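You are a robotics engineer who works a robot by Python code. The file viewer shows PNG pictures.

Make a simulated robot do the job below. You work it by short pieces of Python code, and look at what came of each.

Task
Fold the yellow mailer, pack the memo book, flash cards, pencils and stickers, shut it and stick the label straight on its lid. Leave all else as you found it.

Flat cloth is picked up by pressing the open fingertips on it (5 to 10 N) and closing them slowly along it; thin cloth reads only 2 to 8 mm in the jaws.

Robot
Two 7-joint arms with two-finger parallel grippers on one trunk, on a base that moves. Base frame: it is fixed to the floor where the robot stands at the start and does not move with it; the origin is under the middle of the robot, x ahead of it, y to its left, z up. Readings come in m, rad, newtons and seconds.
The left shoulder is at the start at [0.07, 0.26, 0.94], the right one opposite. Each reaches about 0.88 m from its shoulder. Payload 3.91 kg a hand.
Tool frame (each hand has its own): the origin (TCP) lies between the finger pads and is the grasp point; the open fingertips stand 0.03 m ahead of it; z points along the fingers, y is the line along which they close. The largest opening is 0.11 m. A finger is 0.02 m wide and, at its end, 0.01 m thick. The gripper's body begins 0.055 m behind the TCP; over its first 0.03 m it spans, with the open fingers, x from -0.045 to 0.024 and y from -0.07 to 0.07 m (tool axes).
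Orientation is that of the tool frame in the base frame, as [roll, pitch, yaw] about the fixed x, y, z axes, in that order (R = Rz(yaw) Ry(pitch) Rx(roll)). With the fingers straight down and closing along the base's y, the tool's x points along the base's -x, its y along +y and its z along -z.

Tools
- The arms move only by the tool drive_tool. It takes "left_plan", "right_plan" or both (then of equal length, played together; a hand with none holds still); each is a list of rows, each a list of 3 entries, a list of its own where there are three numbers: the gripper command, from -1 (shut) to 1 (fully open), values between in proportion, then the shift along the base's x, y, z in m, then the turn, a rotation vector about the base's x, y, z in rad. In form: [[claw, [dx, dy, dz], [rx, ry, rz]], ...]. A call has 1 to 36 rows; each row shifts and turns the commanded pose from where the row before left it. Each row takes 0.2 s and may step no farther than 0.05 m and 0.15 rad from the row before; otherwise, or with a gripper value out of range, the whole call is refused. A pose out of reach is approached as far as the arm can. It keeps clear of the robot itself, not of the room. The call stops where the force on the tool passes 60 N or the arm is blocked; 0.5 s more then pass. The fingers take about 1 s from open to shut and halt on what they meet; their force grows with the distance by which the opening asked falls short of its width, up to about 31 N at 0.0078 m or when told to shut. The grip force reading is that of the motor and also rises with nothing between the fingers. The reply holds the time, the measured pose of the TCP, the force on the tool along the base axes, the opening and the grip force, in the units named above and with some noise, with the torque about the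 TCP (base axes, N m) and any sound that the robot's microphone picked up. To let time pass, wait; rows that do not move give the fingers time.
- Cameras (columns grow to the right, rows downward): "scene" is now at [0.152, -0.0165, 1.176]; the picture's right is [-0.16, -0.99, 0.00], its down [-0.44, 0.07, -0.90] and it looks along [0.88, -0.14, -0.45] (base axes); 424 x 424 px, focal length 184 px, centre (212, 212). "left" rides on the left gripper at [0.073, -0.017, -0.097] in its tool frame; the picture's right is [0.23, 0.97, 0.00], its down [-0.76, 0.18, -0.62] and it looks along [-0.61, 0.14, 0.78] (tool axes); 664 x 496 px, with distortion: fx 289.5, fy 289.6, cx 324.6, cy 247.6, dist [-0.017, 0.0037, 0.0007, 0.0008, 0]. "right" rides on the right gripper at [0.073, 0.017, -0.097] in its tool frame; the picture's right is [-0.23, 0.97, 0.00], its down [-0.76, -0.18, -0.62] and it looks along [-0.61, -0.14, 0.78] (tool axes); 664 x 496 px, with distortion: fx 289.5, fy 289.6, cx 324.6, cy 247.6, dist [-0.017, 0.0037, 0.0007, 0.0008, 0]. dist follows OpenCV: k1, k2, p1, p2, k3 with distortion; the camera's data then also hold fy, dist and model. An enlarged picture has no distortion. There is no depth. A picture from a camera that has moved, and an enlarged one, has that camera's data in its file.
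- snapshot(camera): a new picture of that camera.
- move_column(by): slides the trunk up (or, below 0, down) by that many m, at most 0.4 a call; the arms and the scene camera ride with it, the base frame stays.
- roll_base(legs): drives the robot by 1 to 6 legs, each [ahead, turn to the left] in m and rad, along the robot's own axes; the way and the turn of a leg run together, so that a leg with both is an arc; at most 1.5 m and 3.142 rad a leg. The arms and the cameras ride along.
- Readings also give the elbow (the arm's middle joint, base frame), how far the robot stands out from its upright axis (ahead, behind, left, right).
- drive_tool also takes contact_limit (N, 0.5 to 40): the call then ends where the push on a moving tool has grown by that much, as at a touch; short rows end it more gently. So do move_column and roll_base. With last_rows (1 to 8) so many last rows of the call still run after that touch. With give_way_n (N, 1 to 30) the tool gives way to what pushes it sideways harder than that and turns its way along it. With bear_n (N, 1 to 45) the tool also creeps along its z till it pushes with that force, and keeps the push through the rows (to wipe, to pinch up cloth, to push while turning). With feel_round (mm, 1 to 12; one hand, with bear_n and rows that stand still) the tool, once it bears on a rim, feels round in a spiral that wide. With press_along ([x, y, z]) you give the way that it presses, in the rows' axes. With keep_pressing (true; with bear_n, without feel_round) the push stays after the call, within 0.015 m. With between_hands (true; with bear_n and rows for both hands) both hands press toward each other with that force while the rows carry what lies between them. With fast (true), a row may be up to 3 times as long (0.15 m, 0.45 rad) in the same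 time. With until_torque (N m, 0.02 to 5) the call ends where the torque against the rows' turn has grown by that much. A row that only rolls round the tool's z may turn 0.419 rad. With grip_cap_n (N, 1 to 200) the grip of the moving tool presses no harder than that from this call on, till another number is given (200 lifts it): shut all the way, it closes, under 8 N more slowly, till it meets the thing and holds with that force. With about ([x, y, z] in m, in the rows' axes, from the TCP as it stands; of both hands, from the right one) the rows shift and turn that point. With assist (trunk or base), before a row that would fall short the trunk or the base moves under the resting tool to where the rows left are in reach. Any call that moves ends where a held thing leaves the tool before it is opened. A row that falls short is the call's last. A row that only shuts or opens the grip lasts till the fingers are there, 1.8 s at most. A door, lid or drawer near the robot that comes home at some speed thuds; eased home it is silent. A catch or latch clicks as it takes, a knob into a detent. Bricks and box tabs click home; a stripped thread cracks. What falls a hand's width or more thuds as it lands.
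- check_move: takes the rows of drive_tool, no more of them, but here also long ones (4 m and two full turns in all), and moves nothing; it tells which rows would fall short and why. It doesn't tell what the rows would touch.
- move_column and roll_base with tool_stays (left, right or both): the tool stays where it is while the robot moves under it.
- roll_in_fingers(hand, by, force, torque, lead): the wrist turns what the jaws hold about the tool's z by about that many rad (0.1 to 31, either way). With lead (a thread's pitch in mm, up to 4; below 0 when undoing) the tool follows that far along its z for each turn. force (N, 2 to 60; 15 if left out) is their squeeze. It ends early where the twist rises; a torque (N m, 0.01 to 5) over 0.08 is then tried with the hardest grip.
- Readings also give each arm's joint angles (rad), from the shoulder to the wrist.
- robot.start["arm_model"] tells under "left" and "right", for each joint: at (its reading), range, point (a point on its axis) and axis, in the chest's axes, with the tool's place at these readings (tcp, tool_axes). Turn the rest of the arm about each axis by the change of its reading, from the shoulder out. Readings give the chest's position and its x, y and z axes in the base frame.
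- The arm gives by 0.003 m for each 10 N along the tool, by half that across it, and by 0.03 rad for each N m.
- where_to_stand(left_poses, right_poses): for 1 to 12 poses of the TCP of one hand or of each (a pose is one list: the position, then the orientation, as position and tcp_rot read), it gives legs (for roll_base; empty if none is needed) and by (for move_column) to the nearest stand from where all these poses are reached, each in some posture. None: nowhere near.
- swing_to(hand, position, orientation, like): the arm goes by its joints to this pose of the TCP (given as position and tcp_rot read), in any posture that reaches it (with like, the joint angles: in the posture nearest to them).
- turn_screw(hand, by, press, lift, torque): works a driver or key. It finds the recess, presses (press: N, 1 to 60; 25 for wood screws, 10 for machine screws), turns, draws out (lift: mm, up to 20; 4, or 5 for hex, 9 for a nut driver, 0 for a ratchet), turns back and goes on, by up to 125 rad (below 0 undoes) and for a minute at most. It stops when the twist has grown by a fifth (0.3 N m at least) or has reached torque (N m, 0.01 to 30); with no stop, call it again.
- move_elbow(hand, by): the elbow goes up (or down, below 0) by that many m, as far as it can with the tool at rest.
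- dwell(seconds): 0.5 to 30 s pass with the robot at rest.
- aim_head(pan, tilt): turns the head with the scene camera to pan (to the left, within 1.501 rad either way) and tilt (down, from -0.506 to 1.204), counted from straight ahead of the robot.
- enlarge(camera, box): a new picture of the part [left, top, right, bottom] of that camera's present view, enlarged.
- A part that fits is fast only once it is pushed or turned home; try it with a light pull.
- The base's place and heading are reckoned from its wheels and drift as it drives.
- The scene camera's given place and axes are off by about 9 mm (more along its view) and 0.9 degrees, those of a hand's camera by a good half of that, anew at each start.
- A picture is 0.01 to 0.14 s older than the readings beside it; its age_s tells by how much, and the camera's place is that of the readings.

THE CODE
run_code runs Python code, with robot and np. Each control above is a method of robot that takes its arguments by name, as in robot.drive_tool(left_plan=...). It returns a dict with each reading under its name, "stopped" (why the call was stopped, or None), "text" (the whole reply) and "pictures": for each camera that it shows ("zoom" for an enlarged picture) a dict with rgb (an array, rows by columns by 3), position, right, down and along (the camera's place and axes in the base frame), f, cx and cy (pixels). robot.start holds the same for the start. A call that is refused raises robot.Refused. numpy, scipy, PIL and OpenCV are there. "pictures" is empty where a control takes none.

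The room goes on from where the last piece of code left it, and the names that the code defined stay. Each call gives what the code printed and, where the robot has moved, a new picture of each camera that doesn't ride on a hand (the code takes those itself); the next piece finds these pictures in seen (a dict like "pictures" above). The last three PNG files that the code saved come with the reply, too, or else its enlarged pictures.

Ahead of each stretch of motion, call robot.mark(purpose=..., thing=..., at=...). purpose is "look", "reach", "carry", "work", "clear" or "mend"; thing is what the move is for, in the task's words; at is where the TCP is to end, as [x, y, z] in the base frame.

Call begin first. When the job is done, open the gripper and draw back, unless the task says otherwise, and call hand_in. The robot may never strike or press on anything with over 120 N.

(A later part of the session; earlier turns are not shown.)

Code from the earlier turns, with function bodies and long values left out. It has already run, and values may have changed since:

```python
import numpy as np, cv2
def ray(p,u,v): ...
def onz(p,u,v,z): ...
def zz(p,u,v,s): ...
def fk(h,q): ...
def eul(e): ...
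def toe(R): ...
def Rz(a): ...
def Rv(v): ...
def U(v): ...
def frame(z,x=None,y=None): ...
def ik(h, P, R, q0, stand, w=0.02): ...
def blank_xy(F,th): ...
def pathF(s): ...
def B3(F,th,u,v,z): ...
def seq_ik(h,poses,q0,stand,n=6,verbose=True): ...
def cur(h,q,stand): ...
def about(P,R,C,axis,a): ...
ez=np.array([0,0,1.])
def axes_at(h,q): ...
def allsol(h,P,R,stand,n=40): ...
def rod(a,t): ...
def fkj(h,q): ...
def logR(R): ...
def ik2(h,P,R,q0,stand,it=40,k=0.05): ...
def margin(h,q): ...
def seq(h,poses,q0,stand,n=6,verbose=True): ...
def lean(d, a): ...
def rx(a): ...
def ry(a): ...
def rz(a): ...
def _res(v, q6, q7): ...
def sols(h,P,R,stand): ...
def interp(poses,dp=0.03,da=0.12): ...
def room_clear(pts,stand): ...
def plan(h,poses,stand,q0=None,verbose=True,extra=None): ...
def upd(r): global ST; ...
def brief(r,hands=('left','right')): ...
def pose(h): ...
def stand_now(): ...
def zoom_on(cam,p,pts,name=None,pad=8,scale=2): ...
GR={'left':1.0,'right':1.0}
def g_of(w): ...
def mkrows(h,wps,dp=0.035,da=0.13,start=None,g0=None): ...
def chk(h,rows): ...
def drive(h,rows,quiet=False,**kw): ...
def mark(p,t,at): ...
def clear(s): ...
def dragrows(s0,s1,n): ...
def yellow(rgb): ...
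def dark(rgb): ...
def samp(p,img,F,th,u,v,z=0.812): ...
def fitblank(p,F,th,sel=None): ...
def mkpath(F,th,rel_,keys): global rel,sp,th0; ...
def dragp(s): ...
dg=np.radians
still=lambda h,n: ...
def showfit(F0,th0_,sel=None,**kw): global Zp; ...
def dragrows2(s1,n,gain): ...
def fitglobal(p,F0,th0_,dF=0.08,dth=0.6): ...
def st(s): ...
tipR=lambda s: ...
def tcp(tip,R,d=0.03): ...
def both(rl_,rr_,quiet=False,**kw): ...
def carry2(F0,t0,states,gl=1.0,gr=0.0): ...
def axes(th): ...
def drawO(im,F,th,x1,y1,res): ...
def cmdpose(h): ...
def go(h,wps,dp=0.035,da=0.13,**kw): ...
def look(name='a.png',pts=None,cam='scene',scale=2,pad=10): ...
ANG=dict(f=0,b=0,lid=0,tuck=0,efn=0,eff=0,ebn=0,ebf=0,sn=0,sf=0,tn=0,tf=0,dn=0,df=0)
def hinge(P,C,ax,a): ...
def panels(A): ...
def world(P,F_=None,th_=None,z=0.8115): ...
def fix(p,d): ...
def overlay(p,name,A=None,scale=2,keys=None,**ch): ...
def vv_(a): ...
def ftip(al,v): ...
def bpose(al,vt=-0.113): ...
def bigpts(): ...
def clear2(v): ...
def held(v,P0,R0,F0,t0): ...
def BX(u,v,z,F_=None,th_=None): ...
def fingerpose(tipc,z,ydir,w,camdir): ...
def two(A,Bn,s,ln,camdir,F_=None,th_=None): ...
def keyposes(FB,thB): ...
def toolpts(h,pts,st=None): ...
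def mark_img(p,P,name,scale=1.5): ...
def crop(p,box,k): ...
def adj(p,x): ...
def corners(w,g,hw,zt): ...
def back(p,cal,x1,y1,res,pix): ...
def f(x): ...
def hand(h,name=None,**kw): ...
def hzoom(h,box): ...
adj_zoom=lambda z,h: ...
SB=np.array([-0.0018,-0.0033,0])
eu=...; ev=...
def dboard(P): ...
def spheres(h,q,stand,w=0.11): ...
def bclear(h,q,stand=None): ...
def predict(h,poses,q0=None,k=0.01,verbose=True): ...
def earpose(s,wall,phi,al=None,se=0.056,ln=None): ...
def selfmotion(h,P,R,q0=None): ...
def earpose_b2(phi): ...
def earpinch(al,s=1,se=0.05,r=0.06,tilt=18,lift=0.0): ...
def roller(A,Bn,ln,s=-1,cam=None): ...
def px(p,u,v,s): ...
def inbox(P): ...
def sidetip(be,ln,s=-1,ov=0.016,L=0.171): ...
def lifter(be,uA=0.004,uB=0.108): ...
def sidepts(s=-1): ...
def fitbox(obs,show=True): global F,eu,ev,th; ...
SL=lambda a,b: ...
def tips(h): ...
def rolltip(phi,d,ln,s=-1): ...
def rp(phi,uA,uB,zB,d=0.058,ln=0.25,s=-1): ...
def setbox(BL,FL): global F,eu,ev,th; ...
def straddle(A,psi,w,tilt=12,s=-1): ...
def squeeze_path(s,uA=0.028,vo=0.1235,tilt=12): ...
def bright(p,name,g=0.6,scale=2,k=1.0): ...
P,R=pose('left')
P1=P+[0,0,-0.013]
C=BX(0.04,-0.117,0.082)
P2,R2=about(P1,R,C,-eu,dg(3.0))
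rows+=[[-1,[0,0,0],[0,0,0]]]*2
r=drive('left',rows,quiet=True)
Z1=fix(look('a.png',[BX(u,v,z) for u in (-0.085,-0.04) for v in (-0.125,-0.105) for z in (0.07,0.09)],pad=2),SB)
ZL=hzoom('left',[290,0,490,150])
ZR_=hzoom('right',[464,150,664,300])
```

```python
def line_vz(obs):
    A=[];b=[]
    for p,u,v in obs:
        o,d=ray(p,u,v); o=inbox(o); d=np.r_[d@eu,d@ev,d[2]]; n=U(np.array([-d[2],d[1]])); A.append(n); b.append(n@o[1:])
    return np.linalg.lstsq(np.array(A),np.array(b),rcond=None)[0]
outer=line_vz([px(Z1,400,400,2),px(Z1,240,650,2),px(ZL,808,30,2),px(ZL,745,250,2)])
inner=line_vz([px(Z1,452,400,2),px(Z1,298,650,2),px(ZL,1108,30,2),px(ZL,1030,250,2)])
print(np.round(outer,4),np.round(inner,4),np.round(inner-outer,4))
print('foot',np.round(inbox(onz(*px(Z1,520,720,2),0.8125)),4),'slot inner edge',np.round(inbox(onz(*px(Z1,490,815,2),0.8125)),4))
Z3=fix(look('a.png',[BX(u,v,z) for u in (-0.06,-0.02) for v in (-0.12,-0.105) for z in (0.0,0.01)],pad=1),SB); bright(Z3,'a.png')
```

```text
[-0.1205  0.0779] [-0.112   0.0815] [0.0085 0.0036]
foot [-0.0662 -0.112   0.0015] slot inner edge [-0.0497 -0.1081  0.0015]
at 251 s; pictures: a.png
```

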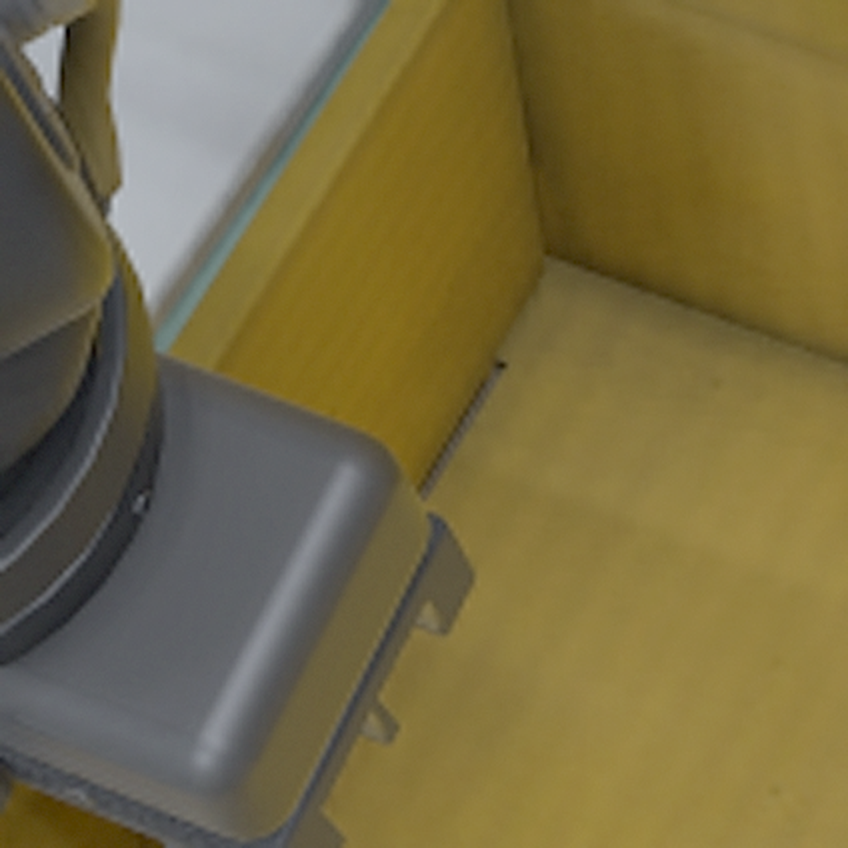

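```python
P3=P1+[0,0,-0.013]
rows=mkrows('left',[(P1,R,-1,2)],start=(P2,R2))+mkrows('left',[(P3,R,-1,7)],start=(P1,R))
mark('work','mailer',P1+[0,0,-0.004])
r=drive('left',rows+[[-1,[0,0,0],[0,0,0]]]*2,quiet=True,grip_cap_n=20,contact_limit=34); brief(r); print(tips('left'))
def strip_look():
    global Z1,ZL
    Z1=fix(look('a.png',[BX(u,v,z) for u in (-0.085,-0.04) for v in (-0.125,-0.105) for z in (0.07,0.09)],pad=2),SB); bright(Z1,'a.png')
    ZL=hzoom('left',[290,0,490,150]); bright(ZL,'b.png',g=0.7,k=1.6)
    Z2=fix(look('c.png',[BX(u,v,z) for u in (-0.09,0.1) for v in (-0.13,-0.08) for z in (0,0.09)],pad=3),SB); bright(Z2,'c.png')
strip_look()
```

```text
t=253.3 stopped=None
 left p=[0.5728 0.3553 0.8493] e=[-3.135 -0.216 -0.039] F=[-3.1, 5.0, 24.5] T=[-0.01, 0.03, 0.19] open=0.0093 gf=19.4
   q=[ 1.22  0.38 -1.91  1.5  -0.9  -0.43 -0.96] elbow=[0.38 0.52 1.22]
 right p=[0.6259 0.1127 0.8714] e=[-3.138  0.339  3.113] F=[3.6, 0.8, 12.1] T=[0.17, 0.03, 0.03] open=0.0023 gf=31.2
   q=[ 1.44 -0.03 -2.31  1.62 -1.01 -0.46 -2.6 ] elbow=[ 0.64 -0.03  1.28]
 chest z 1.355 base [0.1464, 0.0181, 0.387] | left joints allow a turn about the tool's z of: [2.269, -6.283]
[array([ 0.0271, -0.1274,  0.0091]), array([ 0.0269, -0.1091,  0.0089])]
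at 253 s; pictures: scene, a.png, b.png, c.png
```

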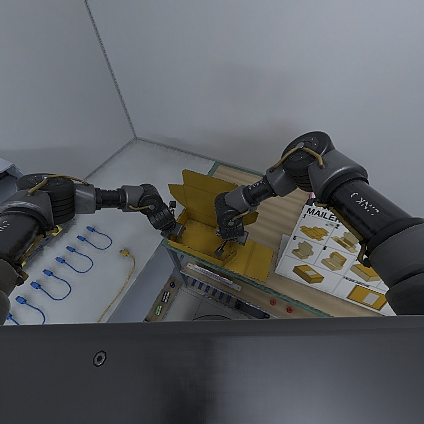

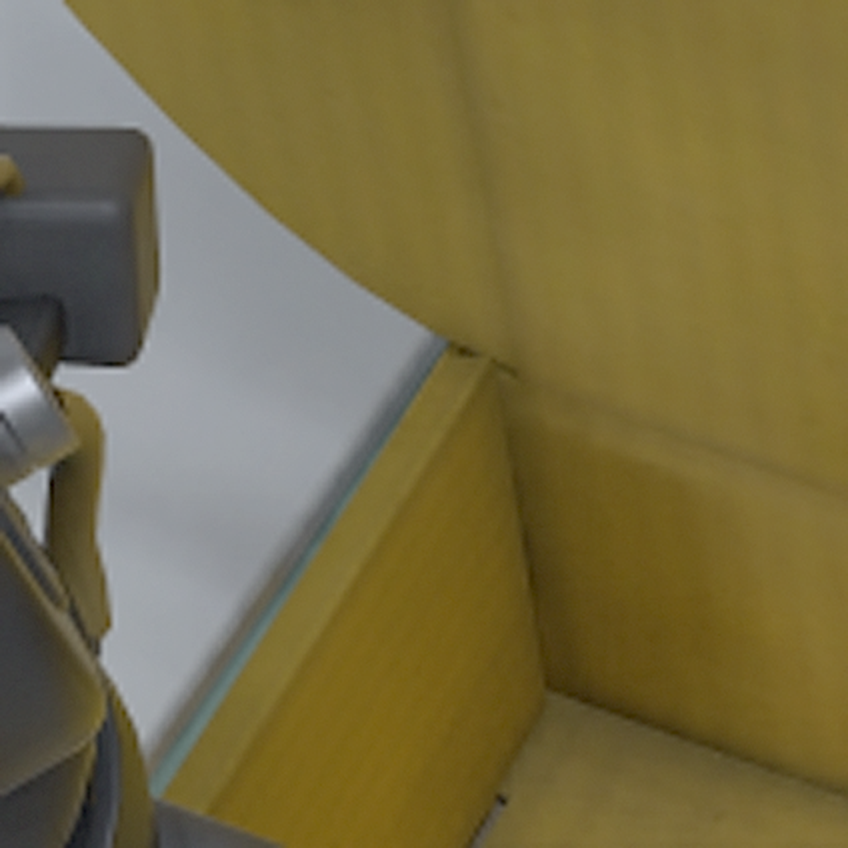

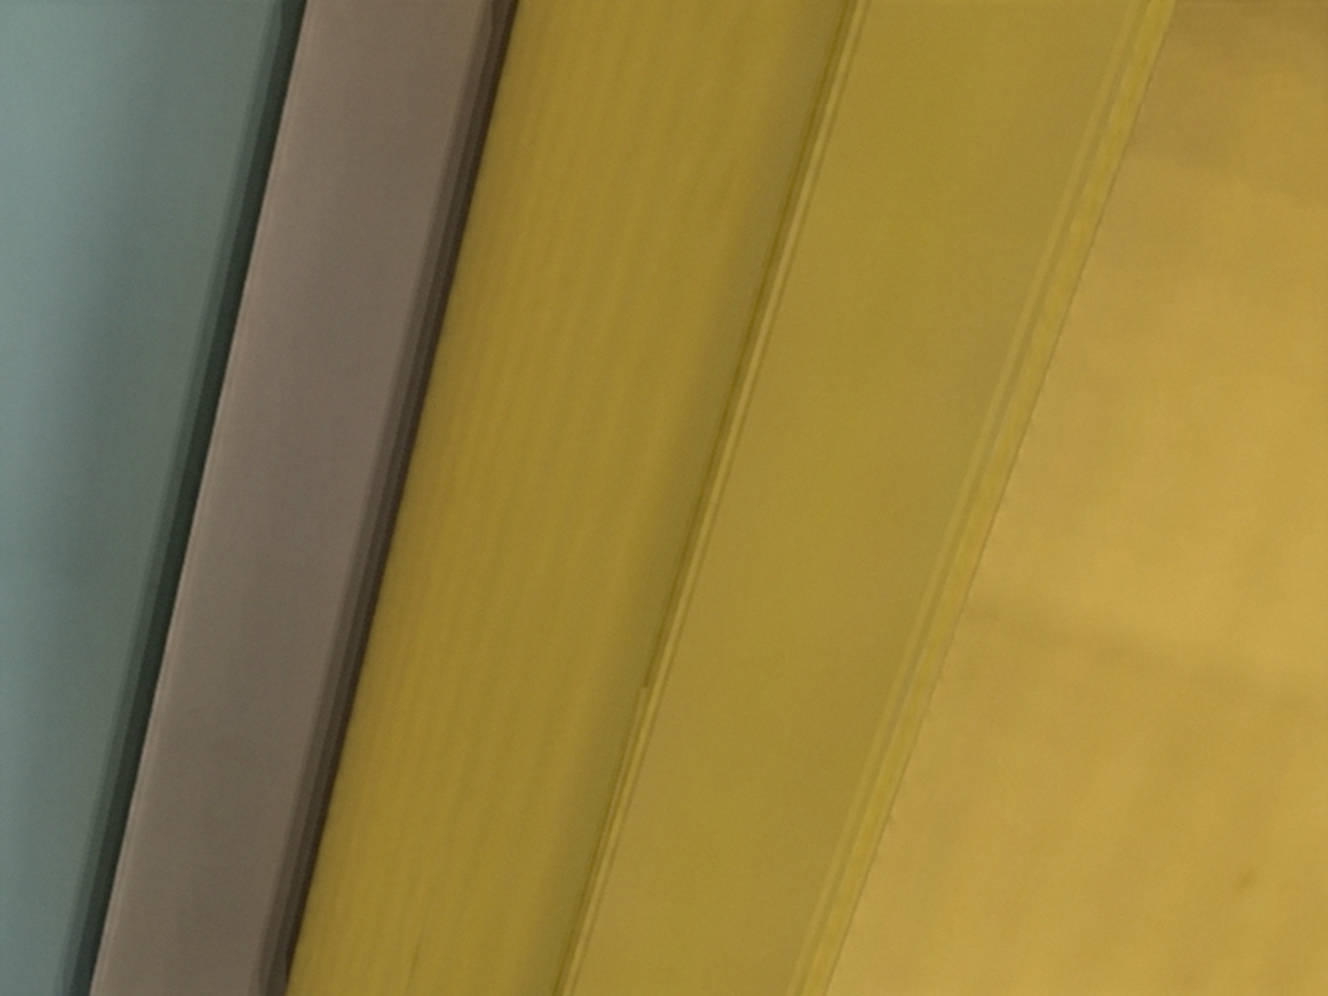

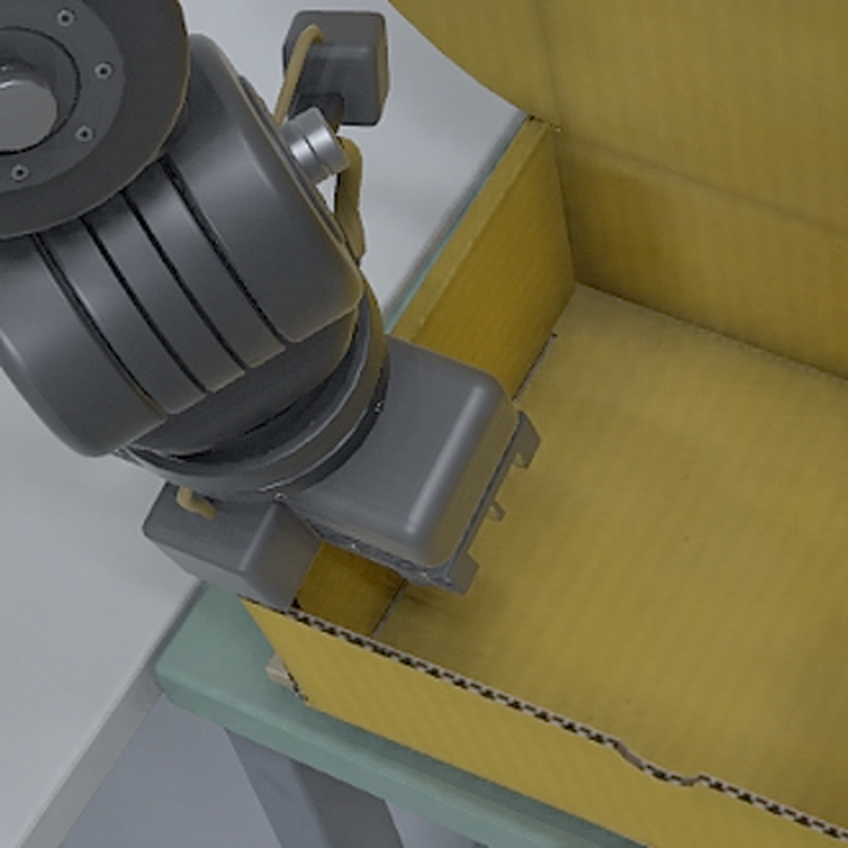

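```python
Pc,Rc=P3,R   # commanded pose
def wallgrip(u,z,tilt,v=-0.1180,s=-1):
    t=dg(tilt); zz=-np.cos(t)*ez-np.sin(t)*eu; Rr=frame(zz,x=-eu); return tcp(BX(u,v,z),Rr),Rr
Pa,Ra=wallgrip(-0.018,0.030,27); Pb,_=wallgrip(-0.018,0.008,27)
print(np.round(Pa,4),toe(Ra),toe(Rc))
rows=mkrows('left',[(Pc+[0,0,0.011],Rc,g_of(0.017),2),(Pa,Ra,g_of(0.017),4),(Pa,Ra,g_of(0.0108),1)],start=(Pc,Rc))
chk('left',rows); mark('mend','mailer',Pa)
r=drive('left',rows,quiet=True); brief(r,('left',)); print(tips('left'))
mark('work','mailer',Pa-[0,0,0.014])
r=drive('left',mkrows('left',[(Pb,Ra,None,9)],start=(Pa,Ra)),quiet=True,contact_limit=16); brief(r); print(tips('left'))
strip_look()
```

```text
[0.6106 0.3534 0.8677] [ 3.1416 -0.4712 -0.0521] [-3.139 -0.213 -0.043]
check left 7 : every row is in reach
t=255.9 stopped=None
 left p=[0.6116 0.3566 0.866 ] e=[-3.141 -0.471 -0.057] F=[-2.2, 9.7, 0.2] T=[-0.27, 0.0, -0.21] open=0.0126 gf=7.1
   q=[ 1.2   0.45 -1.91  1.57 -0.62 -0.58 -1.12] elbow=[0.37 0.54 1.22]
 chest z 1.355 base [0.1465, 0.0181, 0.387] | left joints allow a turn about the tool's z of: [2.269, -6.283]
[array([-0.0189, -0.132 ,  0.0283]), array([-0.0188, -0.1104,  0.0283])]
t=257.6 stopped=stopped in row 6 (left hand): the force on the tool changed by as much as was asked; the commanded pose now lies on the row's line, as far along as the tool got
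 left p=[0.6135 0.3581 0.8632] e=[ 3.141 -0.459 -0.063] F=[-2.1, 1.8, 1.9] T=[-0.14, 0.23, -0.2] open=0.0110 gf=2.6
   q=[ 1.2   0.44 -1.91  1.55 -0.62 -0.56 -1.14] elbow=[0.37 0.54 1.22]
 right p=[0.6264 0.112  0.8713] e=[-3.136  0.339  3.105] F=[2.0, -4.5, 14.3] T=[0.17, -0.08, -0.2] open=0.0023 gf=31.2
   q=[ 1.44 -0.03 -2.31  1.62 -1.02 -0.46 -2.59] elbow=[ 0.64 -0.02  1.28]
 chest z 1.354 base [0.1464, 0.0181, 0.385] | left joints allow a turn about the tool's z of: [2.269, -6.283] | stopped in row 6 (left hand): the force on the tool changed by as much as was asked; the commanded pose now lies on the row's line, as far along as the tool got
[array([-0.0205, -0.1327,  0.0253]), array([-0.0202, -0.1127,  0.0253])]
at 258 s; pictures: scene, a.png, b.png, c.png
```

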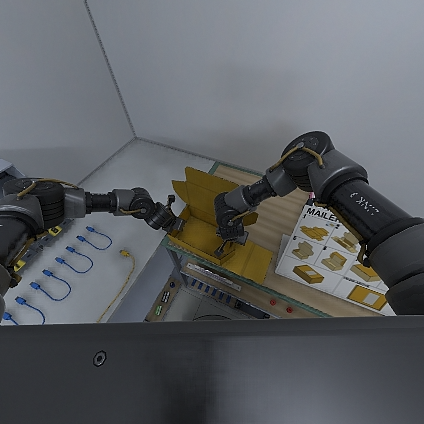

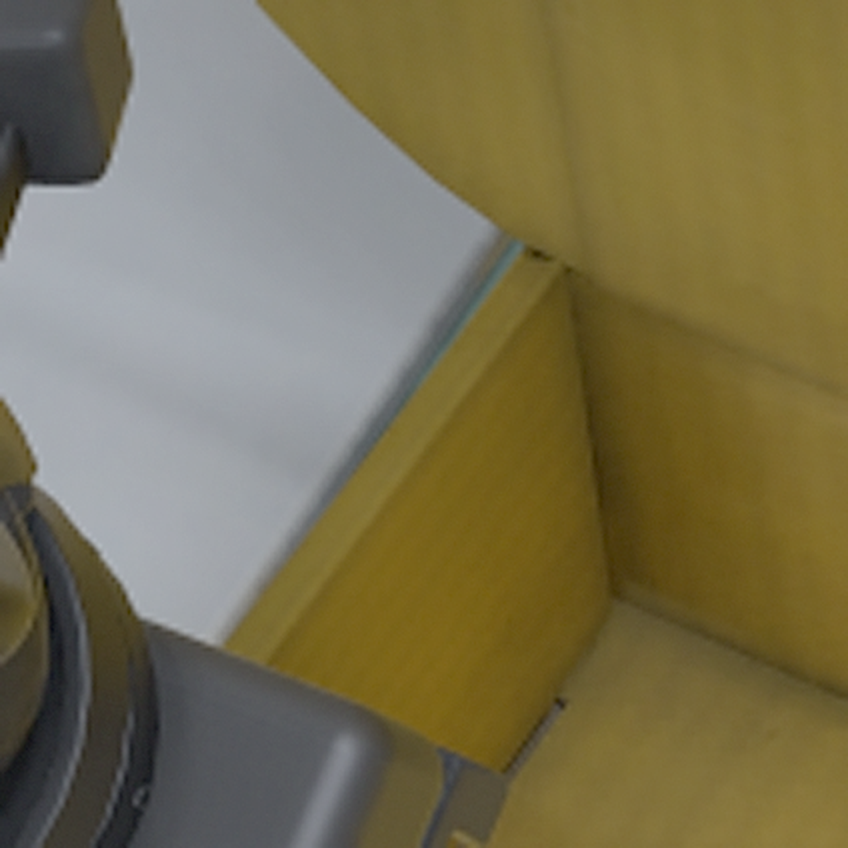

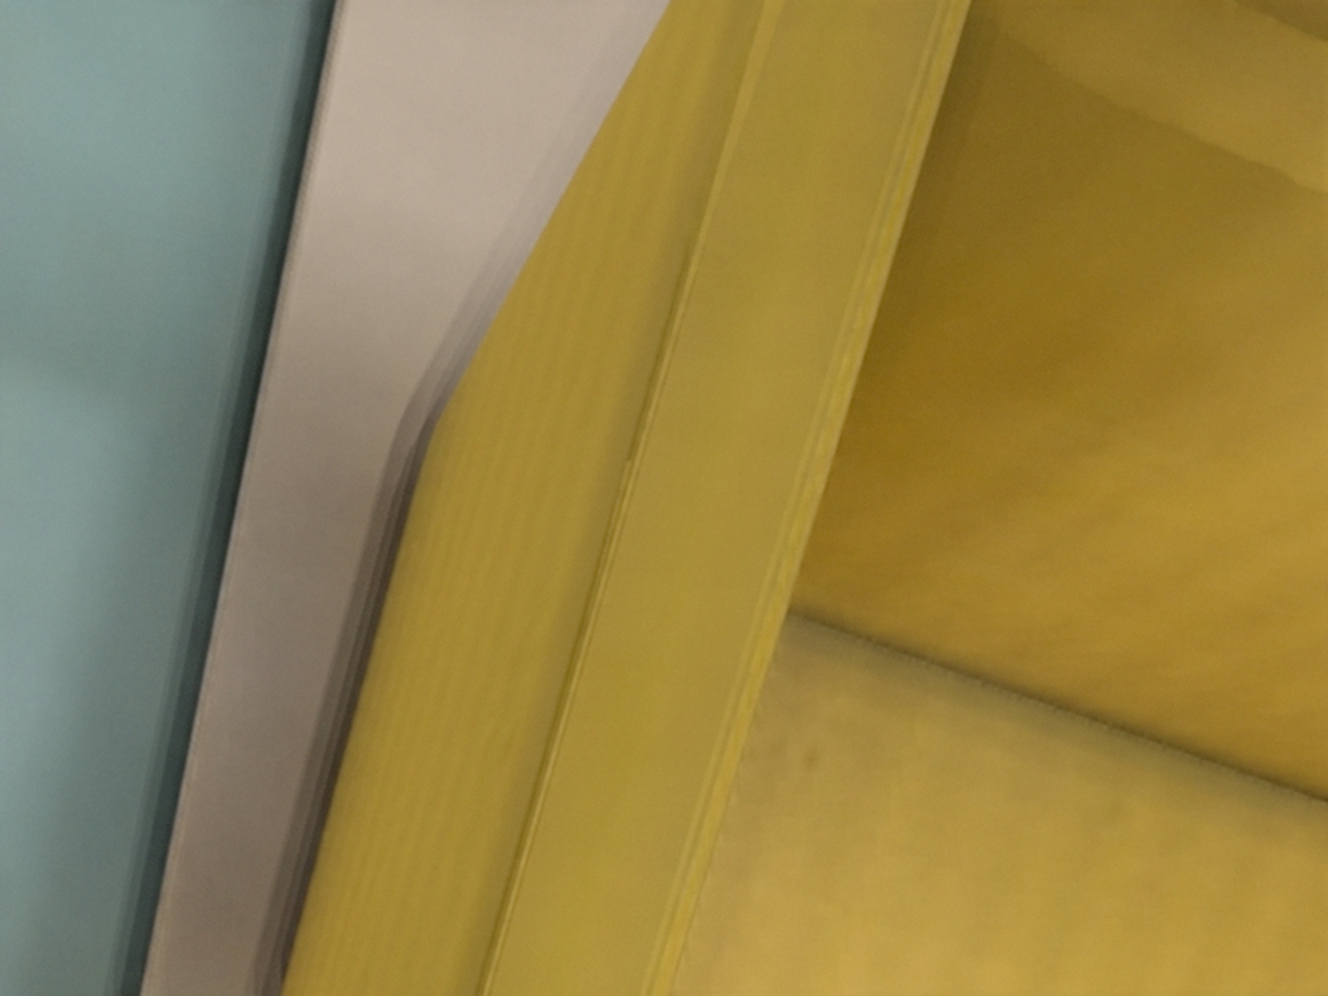

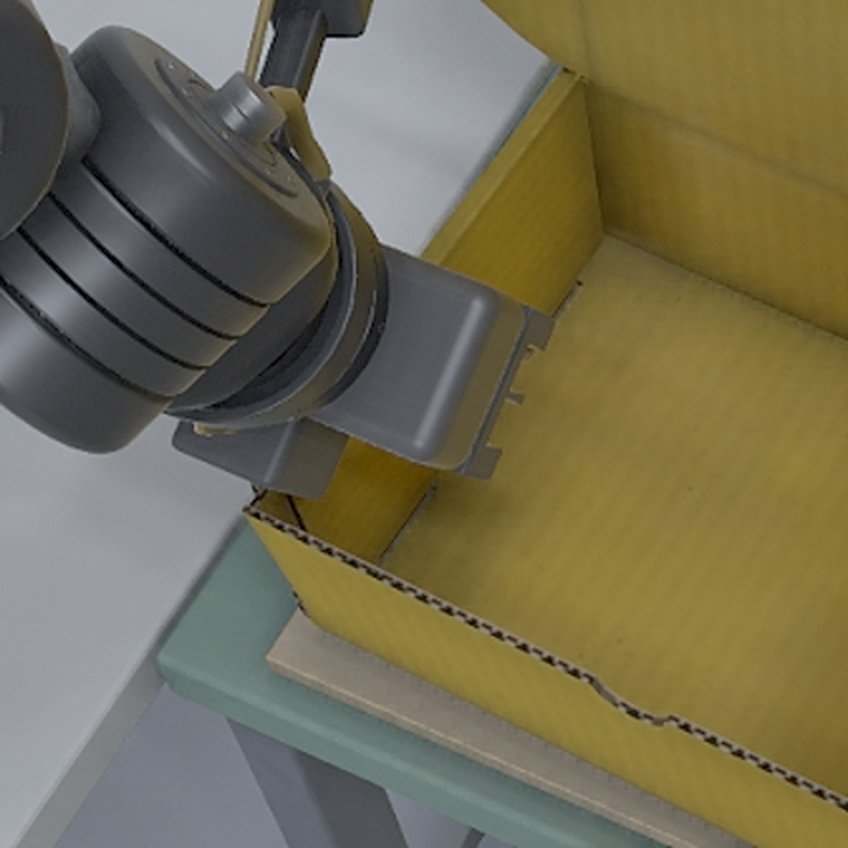

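```python
Z2=fix(look('a.png',[BX(u,v,z) for u in (-0.12,0.11) for v in (-0.14,0.16) for z in (0,0.09)],pad=3),SB); bright(Z2,'a.png')
pr=hand('right','b.png'); pl=hand('left','c.png')
```

```text
at 258 s; pictures: a.png, b.png, c.png
```

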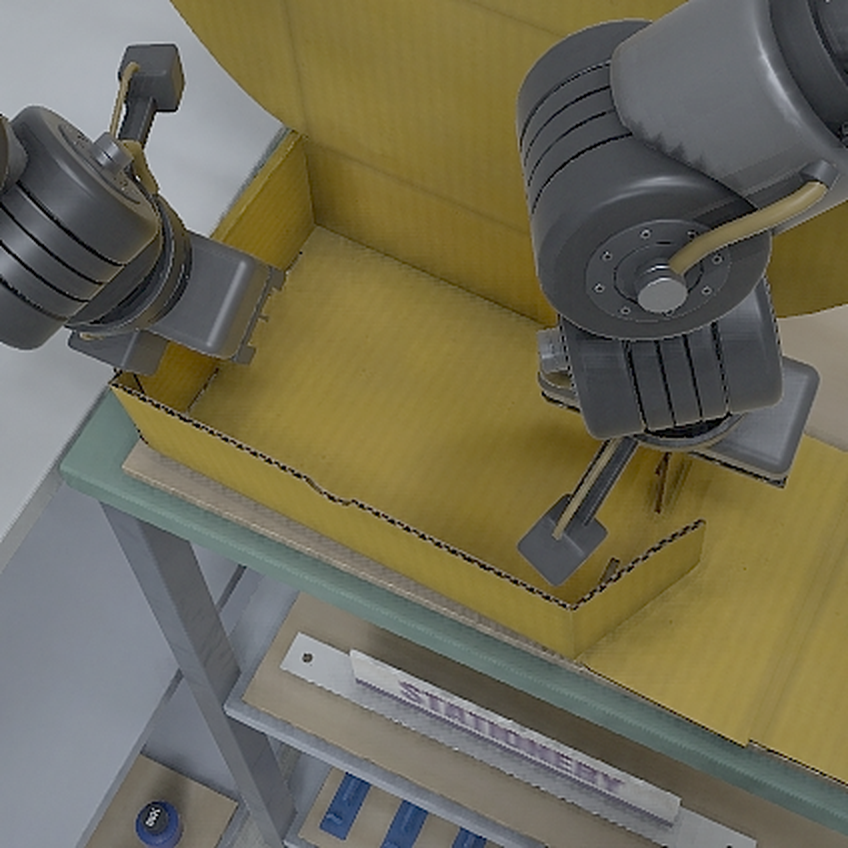

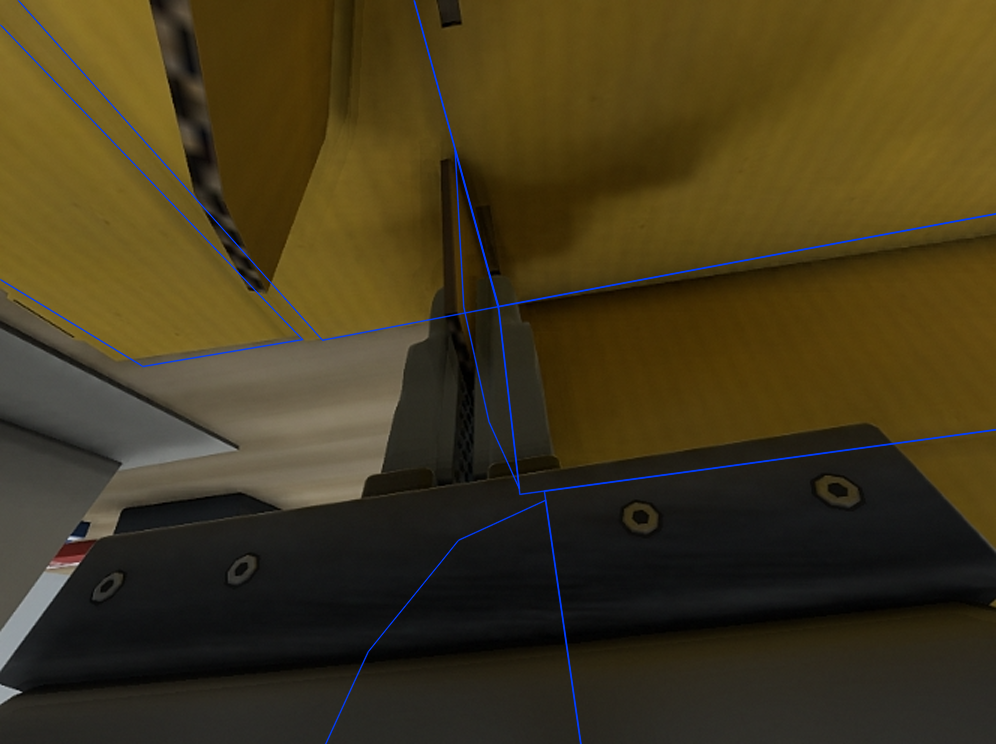

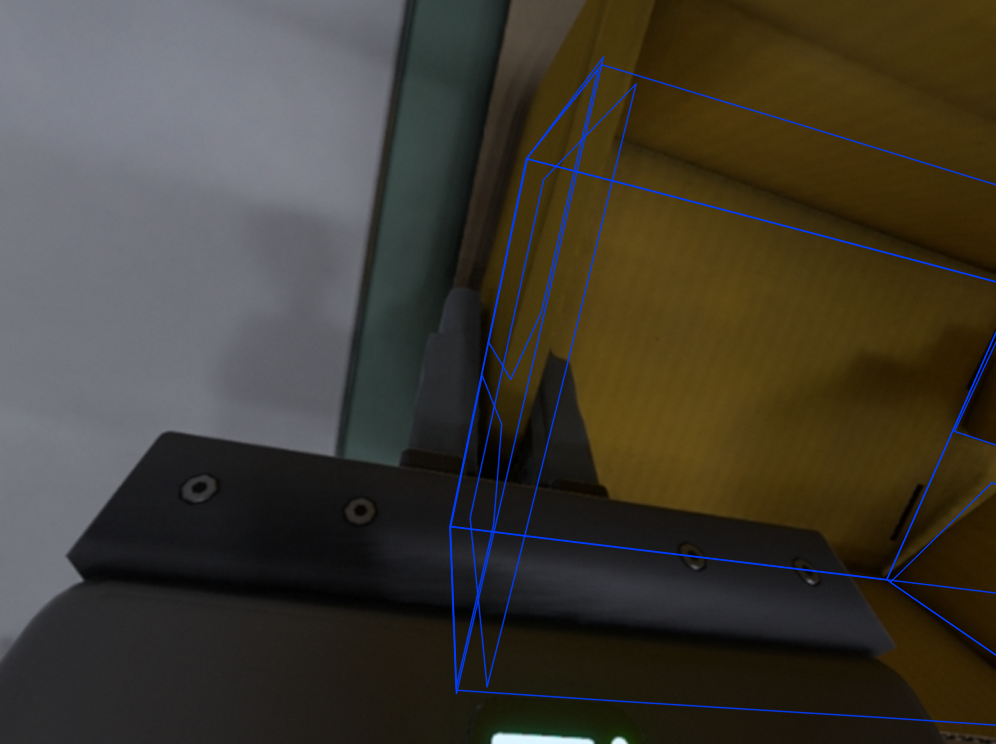

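```python
fitbox([(px(Z2,146,443,2),(0.082,-0.1205,-0.002)),(px(Z2,580,664,2),(0.082,0.1205,-0.002)),(px(Z2,316,225,2),(-0.078,-0.112,0.0)),(px(Z2,750,745,2),(0.079,0.2,0.0))])
print(tips('left'),tips('right'))
def wall_angle(p,u,v,s=2,L=0.081,u0=0.0805,sg=1):
    o,d=ray(*px(p,u,v,s)); o=inbox(o); d=np.r_[d@eu,d@ev,d[2]]
    a=np.radians(np.arange(50,110,0.25)); E=np.stack([sg*(u0+L*np.cos(a)),L*np.sin(a)],1); n=U(np.array([-d[2],d[0]])); k=np.abs((E-o[[0,2]])@n).argmin(); return np.degrees(a[k])
print(wall_angle(Z2,180,417),wall_angle(Z2,500,572))
ANG.update(f=84); overlay(Z2,'a.png'); pl=hand('left','c.png')
```

```text
F [0.6117 0.2335] th -185.8035261532618 resid mm [ 1.5  5.5 -0.7  0.5  4.4  0.3 -4.9 -4.6]
[array([-0.0021, -0.1347,  0.0253]), array([-0.0029, -0.1147,  0.0253])] [array([-0.0373,  0.1245,  0.032 ]), array([-0.0366,  0.1132,  0.032 ])]
85.0 85.0
at 258 s; pictures: a.png, c.png
```

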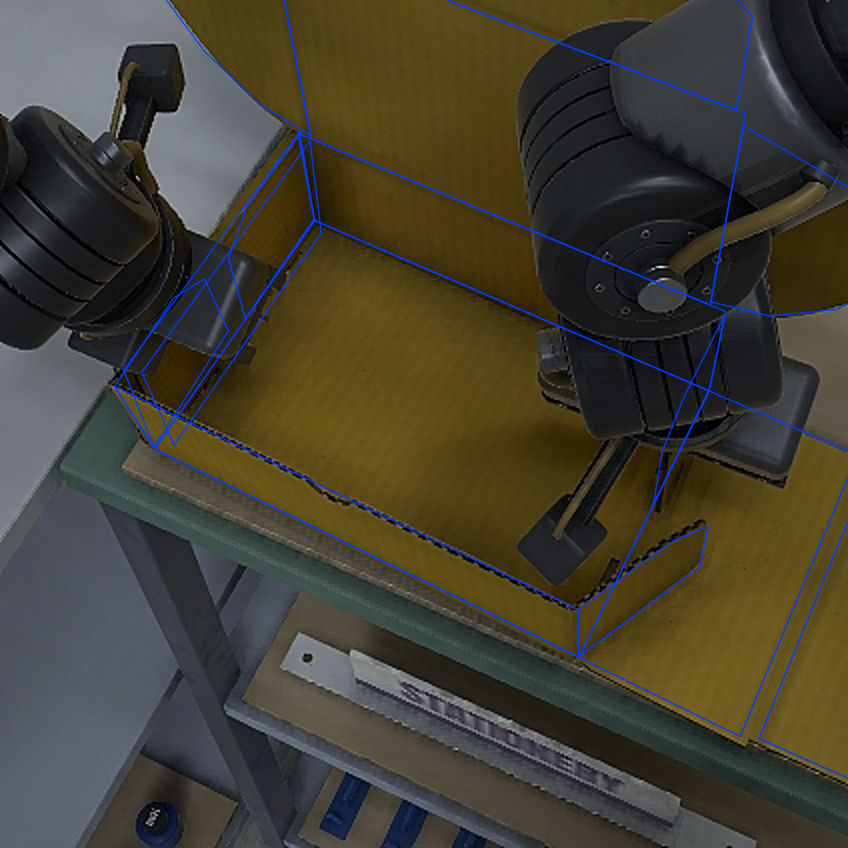

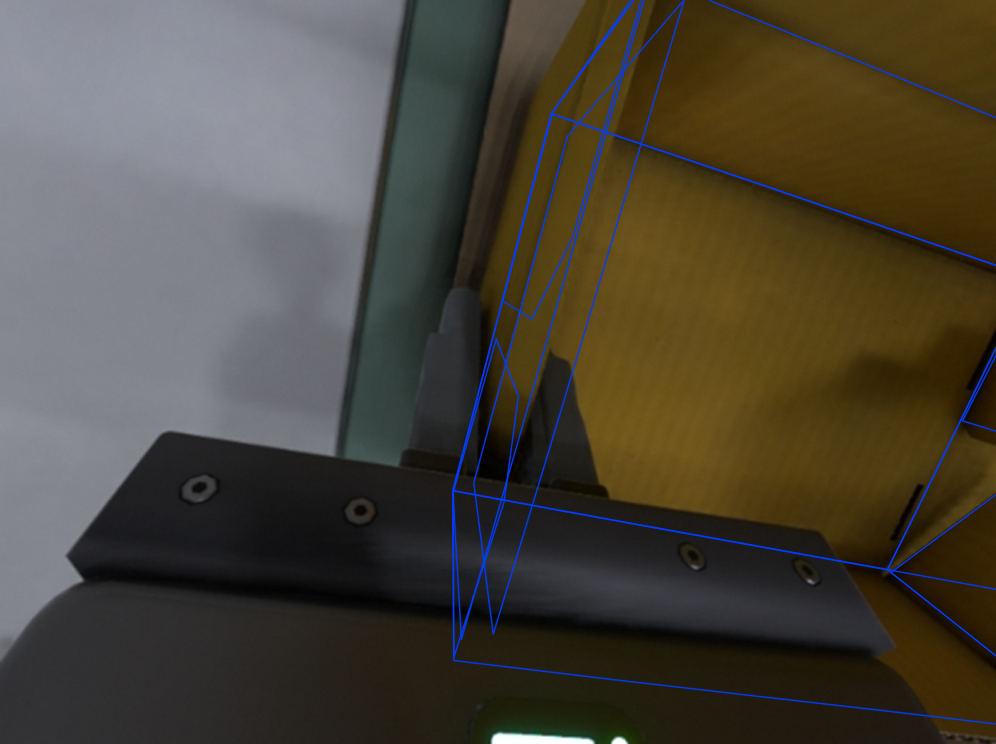

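```python
P,R=pose('left'); mark('work','mailer',P-[0,0,0.006])
rows=[[GR['left'],[0,0,0],[0,0,-0.02]]]*2+still('left',6)
r=drive('left',rows,quiet=True,bear_n=18,press_along=[0,0,-1],keep_pressing=True); brief(r); print(tips('left'))
strip_look()
```

```text
t=259.3 stopped=None
 left p=[0.6123 0.3579 0.8598] e=[-3.136 -0.451 -0.091] F=[-3.0, 1.7, 19.3] T=[0.09, 0.9, 0.1] open=0.0115 gf=4.4
   q=[ 1.2   0.44 -1.91  1.53 -0.62 -0.54 -1.16] elbow=[0.37 0.53 1.22]
 right p=[0.6258 0.112  0.8711] e=[-3.137  0.341  3.107] F=[4.5, -2.5, 10.8] T=[0.09, -0.05, -0.11] open=0.0023 gf=30.8
   q=[ 1.43 -0.03 -2.31  1.62 -1.02 -0.46 -2.6 ] elbow=[ 0.64 -0.02  1.28]
 chest z 1.353 base [0.1465, 0.0181, 0.387] | left joints allow a turn about the tool's z of: [2.094, -6.283]
[array([-0.001 , -0.1344,  0.0219]), array([-0.0013, -0.1139,  0.0217])]
at 259 s; pictures: scene, a.png, b.png, c.png
```

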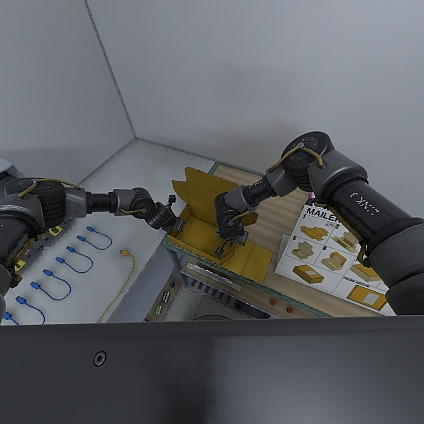

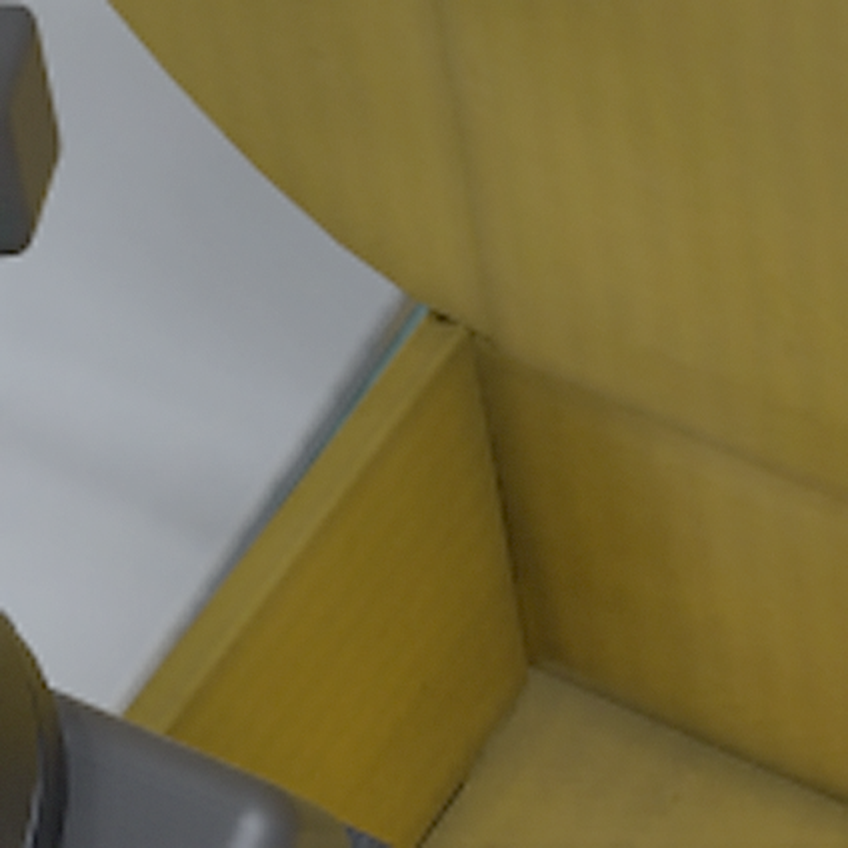

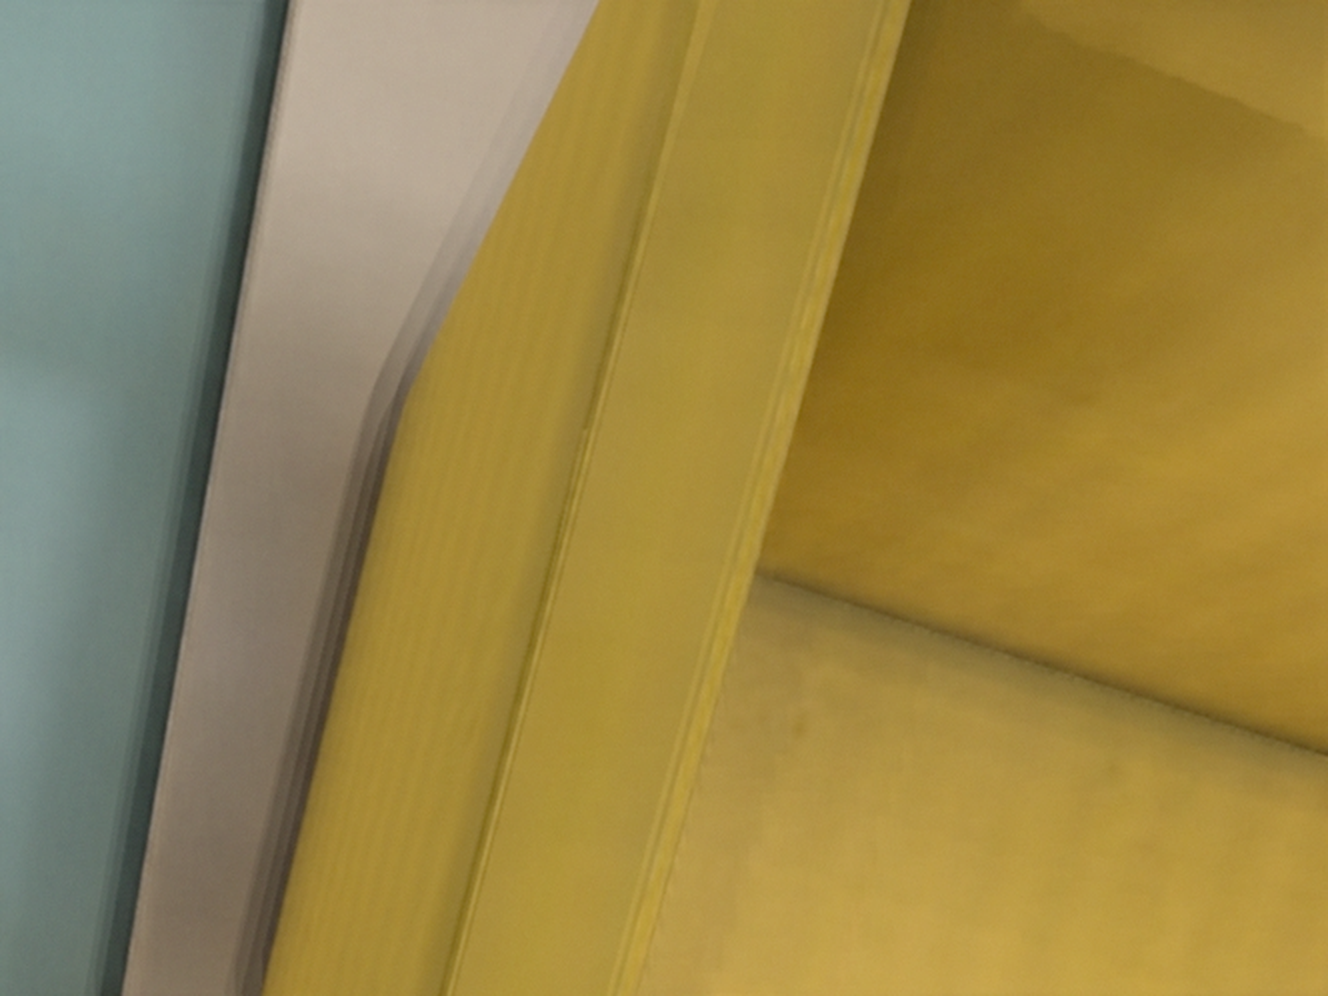

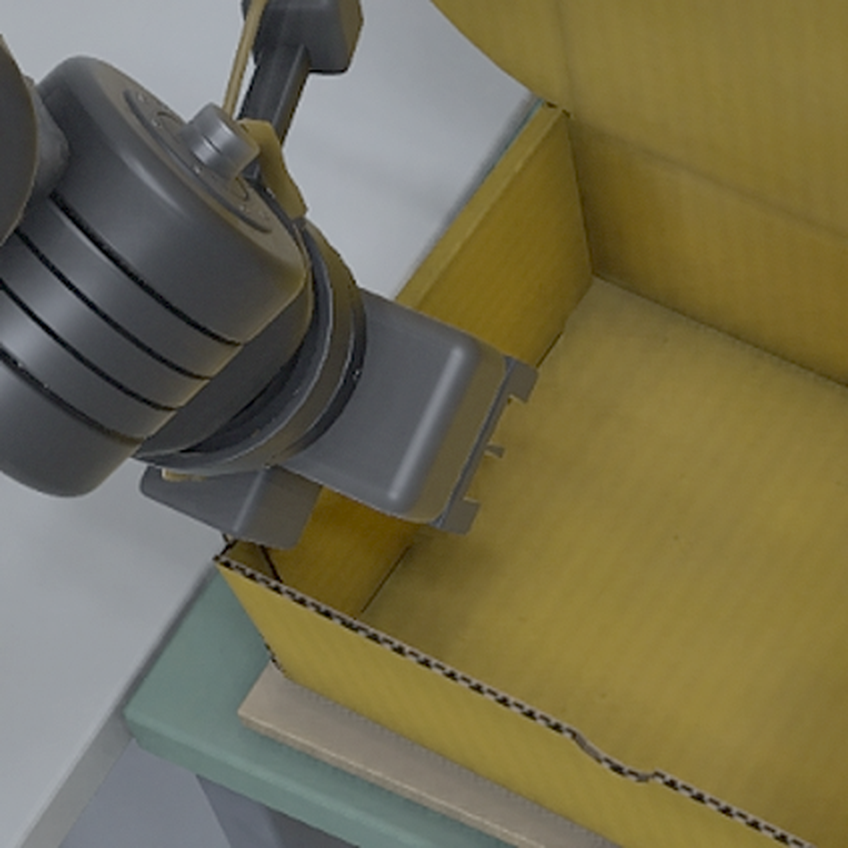

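```python
P,R=pose('left'); mark('work','mailer',P)
r=drive('left',[[-1,[0,0,0],[0,0,0]]]*7,quiet=True,bear_n=22,press_along=[0,0,-1],keep_pressing=True,grip_cap_n=18); brief(r); print(tips('left'))
print([l for l in r['text'].split('\n') if not any(k in l for k in ('position','rot','force','torque','opening','joint','elbow'))])
strip_look()
```

```text
t=261.1 stopped=None
 left p=[0.6124 0.3585 0.8606] e=[ 3.141 -0.448 -0.095] F=[-4.3, 3.5, 21.1] T=[0.03, 0.75, -0.08] open=0.0090 gf=17.4
   q=[ 1.2   0.44 -1.91  1.52 -0.62 -0.52 -1.17] elbow=[0.37 0.53 1.22]
 right p=[0.6257 0.112  0.8711] e=[-3.137  0.341  3.107] F=[4.9, -4.0, 11.3] T=[0.11, -0.03, -0.14] open=0.0023 gf=30.6
   q=[ 1.43 -0.03 -2.31  1.62 -1.02 -0.46 -2.6 ] elbow=[ 0.64 -0.02  1.28]
 chest z 1.353 base [0.1465, 0.0181, 0.387] | left joints allow a turn about the tool's z of: [2.094, -6.283]
[array([-0.001 , -0.1335,  0.0226]), array([-0.0011, -0.1155,  0.0226])]
['clock: 261.1', 'left_still pressing with: 22', 'right_still pressing with: 12', 'trunk travel left (down, up): [-0.865, 0.075]', 'robot x, y, heading: [0.1465, 0.0181, 0.387]', 'stands out: [0.602, 0.284, 0.473, 0.328]', 'chest axes: [[0.9255, 0.3788, 0.0028], [-0.3788, 0.9255, 0.0003], [-0.0024, -0.0013, 1.0]]', 'head pan, tilt: [-0.019, 0.951]']
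at 261 s; pictures: scene, a.png, b.png, c.png
```

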